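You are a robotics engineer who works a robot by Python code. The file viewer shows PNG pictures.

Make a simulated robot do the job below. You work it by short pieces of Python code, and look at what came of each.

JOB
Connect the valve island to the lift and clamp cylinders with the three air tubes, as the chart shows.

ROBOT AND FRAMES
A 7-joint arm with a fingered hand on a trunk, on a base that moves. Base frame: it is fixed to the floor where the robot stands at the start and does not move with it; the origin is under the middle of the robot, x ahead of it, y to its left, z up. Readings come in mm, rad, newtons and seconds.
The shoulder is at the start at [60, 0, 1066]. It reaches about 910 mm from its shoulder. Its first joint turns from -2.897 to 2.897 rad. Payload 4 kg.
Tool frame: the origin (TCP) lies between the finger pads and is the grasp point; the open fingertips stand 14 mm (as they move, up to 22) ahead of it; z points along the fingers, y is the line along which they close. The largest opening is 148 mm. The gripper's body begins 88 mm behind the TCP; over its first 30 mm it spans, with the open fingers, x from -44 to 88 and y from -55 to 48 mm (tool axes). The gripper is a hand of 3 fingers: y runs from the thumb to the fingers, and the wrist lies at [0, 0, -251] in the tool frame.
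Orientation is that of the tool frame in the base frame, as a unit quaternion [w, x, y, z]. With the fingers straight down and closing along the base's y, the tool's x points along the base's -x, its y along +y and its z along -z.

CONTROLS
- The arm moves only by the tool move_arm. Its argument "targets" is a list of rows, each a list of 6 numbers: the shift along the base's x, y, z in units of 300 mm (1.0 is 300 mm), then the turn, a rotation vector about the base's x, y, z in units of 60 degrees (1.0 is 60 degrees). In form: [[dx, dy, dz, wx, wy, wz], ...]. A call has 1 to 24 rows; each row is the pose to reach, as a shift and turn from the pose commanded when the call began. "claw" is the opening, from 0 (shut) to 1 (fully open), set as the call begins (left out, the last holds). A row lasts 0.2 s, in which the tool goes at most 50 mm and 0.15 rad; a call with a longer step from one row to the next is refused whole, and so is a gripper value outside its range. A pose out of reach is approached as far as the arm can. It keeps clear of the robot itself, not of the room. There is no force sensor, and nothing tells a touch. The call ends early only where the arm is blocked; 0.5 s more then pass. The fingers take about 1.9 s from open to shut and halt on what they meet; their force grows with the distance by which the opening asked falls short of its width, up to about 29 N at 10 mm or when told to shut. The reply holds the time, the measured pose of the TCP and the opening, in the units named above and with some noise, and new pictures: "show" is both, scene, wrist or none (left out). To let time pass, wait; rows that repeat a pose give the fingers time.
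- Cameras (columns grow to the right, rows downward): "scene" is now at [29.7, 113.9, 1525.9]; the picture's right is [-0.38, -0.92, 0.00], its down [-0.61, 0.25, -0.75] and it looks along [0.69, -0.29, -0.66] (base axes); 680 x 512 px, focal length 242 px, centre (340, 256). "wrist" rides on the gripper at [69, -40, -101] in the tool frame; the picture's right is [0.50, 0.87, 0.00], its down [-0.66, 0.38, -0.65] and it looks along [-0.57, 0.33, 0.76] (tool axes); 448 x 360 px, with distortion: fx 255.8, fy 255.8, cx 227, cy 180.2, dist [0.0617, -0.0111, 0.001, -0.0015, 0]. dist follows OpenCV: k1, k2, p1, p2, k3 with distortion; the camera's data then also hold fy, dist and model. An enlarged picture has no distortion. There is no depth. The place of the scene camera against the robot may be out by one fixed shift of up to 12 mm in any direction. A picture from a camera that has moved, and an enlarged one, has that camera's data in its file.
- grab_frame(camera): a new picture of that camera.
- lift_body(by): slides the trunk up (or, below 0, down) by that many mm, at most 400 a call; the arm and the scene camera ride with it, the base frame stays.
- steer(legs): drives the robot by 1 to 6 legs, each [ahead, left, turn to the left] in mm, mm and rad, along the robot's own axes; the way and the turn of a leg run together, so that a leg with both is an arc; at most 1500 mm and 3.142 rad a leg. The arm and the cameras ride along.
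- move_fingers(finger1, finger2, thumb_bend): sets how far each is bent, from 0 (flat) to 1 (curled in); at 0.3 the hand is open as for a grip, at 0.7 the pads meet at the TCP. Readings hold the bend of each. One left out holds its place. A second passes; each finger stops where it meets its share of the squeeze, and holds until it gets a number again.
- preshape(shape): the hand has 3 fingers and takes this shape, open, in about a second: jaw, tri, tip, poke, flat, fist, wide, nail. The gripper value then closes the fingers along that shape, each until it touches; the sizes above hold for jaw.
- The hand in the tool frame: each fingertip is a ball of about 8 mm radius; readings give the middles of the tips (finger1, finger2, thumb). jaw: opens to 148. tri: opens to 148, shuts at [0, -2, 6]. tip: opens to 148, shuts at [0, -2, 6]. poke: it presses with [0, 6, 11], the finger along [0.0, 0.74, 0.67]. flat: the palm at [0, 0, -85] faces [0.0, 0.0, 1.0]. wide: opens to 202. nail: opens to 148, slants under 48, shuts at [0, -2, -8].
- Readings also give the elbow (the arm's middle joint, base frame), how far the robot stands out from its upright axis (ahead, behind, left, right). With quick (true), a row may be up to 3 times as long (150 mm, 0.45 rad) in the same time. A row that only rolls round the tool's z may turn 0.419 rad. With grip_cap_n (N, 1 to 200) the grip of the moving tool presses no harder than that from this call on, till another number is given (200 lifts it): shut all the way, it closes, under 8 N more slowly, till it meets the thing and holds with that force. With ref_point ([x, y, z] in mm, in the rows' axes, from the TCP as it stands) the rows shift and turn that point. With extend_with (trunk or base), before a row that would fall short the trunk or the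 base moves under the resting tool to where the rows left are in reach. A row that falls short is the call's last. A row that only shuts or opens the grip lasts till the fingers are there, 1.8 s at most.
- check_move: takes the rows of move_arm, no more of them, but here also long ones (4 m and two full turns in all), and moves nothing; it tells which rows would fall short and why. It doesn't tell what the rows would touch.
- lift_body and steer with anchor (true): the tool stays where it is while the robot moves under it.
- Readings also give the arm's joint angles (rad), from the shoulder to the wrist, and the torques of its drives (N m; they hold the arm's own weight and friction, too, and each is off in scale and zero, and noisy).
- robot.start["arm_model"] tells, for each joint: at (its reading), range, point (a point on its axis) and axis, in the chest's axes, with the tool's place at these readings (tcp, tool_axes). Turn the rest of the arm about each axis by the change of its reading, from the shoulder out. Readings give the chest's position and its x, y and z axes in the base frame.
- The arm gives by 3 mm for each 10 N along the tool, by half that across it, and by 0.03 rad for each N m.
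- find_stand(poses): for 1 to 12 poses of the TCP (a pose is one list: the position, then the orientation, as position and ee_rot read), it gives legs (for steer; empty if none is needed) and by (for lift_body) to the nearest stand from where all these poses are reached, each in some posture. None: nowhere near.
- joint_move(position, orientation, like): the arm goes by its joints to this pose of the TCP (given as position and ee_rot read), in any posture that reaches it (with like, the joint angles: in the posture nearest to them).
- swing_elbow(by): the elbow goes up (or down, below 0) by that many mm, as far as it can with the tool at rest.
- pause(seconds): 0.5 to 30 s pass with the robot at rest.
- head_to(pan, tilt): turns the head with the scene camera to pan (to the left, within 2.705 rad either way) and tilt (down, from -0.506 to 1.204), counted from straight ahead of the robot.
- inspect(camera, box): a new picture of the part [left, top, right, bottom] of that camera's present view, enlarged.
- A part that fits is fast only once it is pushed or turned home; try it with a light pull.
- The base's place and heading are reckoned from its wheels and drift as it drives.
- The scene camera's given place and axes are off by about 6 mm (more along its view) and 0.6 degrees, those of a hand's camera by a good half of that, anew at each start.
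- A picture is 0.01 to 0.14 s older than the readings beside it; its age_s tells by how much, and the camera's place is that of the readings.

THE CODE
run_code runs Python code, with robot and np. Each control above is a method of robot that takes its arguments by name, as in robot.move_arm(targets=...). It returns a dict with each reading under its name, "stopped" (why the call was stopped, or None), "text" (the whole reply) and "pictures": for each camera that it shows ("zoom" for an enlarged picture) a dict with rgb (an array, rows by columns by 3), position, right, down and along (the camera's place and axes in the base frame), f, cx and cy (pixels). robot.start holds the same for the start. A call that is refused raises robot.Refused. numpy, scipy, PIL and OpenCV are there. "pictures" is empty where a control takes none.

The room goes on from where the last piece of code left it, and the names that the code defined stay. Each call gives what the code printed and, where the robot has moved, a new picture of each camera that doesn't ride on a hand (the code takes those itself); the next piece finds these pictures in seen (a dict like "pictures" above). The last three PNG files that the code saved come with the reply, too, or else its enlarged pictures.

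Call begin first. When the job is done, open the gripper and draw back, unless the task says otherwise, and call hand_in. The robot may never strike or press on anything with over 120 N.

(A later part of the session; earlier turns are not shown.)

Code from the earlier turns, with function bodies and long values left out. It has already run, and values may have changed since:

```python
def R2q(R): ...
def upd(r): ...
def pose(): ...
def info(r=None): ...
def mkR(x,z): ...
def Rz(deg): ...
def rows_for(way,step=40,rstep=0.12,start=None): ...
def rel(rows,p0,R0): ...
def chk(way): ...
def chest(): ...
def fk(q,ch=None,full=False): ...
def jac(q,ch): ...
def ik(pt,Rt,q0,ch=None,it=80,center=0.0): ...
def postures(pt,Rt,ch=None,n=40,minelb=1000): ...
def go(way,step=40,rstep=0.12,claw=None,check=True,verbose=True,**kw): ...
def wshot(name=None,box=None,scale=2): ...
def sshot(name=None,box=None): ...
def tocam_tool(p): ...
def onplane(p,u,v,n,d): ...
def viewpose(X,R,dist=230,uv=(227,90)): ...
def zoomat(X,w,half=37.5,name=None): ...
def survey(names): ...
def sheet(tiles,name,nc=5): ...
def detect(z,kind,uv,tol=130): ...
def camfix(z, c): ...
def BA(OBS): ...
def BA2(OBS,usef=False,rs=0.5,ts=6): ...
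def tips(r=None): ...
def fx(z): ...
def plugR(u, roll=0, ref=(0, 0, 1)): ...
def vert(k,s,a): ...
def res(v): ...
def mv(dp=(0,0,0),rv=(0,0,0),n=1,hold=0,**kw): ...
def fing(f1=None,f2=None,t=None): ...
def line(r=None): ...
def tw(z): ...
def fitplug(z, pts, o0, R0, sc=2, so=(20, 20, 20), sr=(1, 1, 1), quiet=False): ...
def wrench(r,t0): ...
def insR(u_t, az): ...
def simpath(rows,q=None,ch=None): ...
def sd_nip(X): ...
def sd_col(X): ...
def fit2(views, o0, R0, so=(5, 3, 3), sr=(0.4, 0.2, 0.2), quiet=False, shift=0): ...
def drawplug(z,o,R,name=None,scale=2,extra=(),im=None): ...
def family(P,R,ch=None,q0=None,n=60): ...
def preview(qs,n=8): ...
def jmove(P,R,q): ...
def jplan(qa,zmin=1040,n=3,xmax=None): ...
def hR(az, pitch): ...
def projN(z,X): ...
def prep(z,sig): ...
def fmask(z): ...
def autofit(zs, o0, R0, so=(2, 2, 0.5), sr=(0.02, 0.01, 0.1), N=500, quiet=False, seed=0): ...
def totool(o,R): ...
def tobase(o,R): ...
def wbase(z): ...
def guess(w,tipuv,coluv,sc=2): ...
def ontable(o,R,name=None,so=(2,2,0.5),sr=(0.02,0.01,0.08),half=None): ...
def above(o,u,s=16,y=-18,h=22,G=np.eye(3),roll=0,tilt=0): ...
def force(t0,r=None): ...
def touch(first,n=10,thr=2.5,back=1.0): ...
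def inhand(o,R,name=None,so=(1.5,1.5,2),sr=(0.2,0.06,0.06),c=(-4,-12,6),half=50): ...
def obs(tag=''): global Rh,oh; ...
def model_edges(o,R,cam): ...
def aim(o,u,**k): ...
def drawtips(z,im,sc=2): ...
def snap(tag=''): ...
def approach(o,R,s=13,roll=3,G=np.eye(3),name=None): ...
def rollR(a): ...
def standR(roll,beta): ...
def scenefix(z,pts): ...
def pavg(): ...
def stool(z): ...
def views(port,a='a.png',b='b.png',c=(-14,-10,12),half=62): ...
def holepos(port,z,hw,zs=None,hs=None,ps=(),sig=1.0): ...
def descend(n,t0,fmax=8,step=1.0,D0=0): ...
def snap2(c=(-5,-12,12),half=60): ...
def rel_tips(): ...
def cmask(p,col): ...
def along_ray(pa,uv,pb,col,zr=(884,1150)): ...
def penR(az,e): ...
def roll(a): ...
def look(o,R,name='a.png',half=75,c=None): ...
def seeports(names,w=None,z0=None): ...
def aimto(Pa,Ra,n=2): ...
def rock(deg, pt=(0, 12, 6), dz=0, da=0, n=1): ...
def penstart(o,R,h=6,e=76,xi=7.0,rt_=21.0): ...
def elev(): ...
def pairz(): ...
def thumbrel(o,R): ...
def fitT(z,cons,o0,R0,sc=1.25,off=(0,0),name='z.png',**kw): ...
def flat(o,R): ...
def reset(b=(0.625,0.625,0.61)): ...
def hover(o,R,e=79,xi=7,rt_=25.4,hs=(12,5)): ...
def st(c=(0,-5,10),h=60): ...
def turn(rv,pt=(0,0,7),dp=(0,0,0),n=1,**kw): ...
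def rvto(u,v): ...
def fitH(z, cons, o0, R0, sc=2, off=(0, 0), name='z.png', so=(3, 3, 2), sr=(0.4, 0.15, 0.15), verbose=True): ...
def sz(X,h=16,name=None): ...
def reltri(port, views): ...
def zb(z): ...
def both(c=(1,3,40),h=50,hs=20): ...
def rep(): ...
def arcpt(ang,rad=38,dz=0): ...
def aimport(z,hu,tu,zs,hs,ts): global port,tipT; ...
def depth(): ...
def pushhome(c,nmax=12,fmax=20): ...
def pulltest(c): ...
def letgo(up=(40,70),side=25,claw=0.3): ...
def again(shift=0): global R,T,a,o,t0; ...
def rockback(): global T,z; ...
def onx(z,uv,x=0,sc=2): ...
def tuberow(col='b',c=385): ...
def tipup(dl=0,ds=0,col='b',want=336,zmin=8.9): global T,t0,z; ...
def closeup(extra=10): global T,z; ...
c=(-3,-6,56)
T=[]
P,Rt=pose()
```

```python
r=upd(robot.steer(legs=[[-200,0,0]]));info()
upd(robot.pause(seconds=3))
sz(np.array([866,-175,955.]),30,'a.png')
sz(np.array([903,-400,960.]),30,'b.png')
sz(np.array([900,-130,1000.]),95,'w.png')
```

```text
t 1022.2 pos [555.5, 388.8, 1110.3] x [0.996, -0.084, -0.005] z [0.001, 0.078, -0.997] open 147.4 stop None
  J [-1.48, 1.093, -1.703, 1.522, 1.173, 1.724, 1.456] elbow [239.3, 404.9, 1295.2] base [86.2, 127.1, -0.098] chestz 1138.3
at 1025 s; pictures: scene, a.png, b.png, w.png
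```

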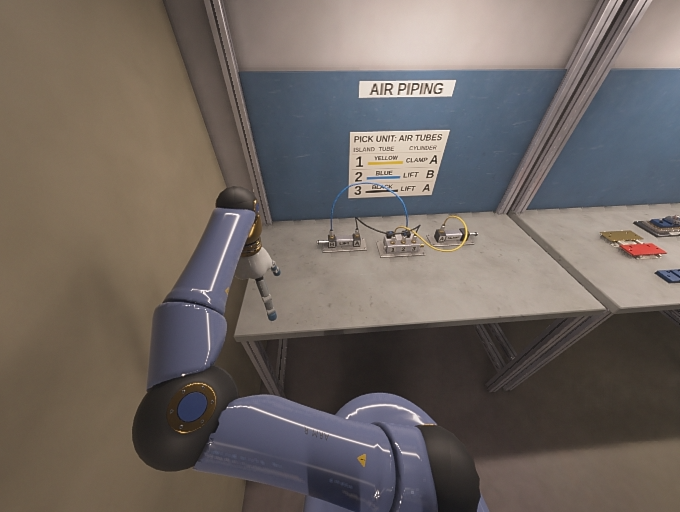

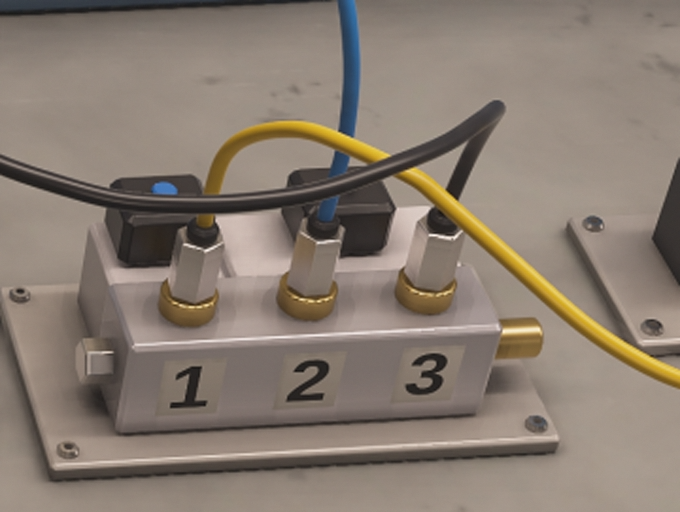

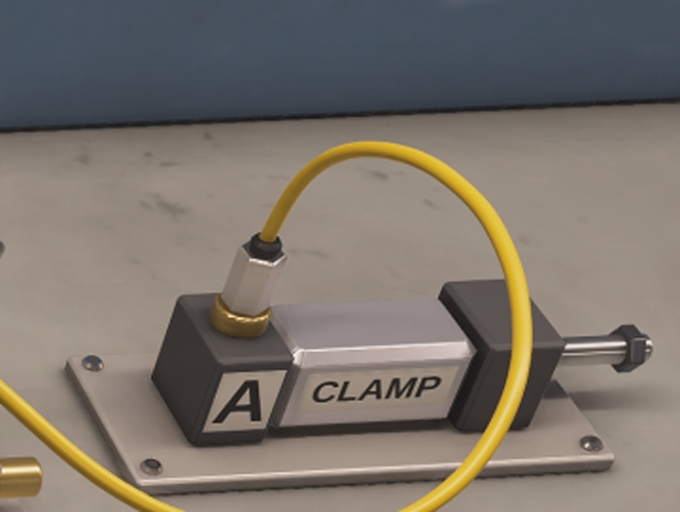

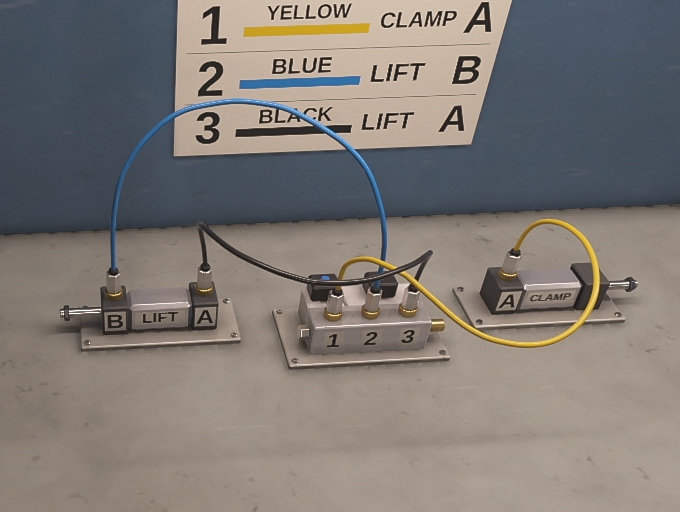

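Request:
hand_in()

```text
Handed in.
```

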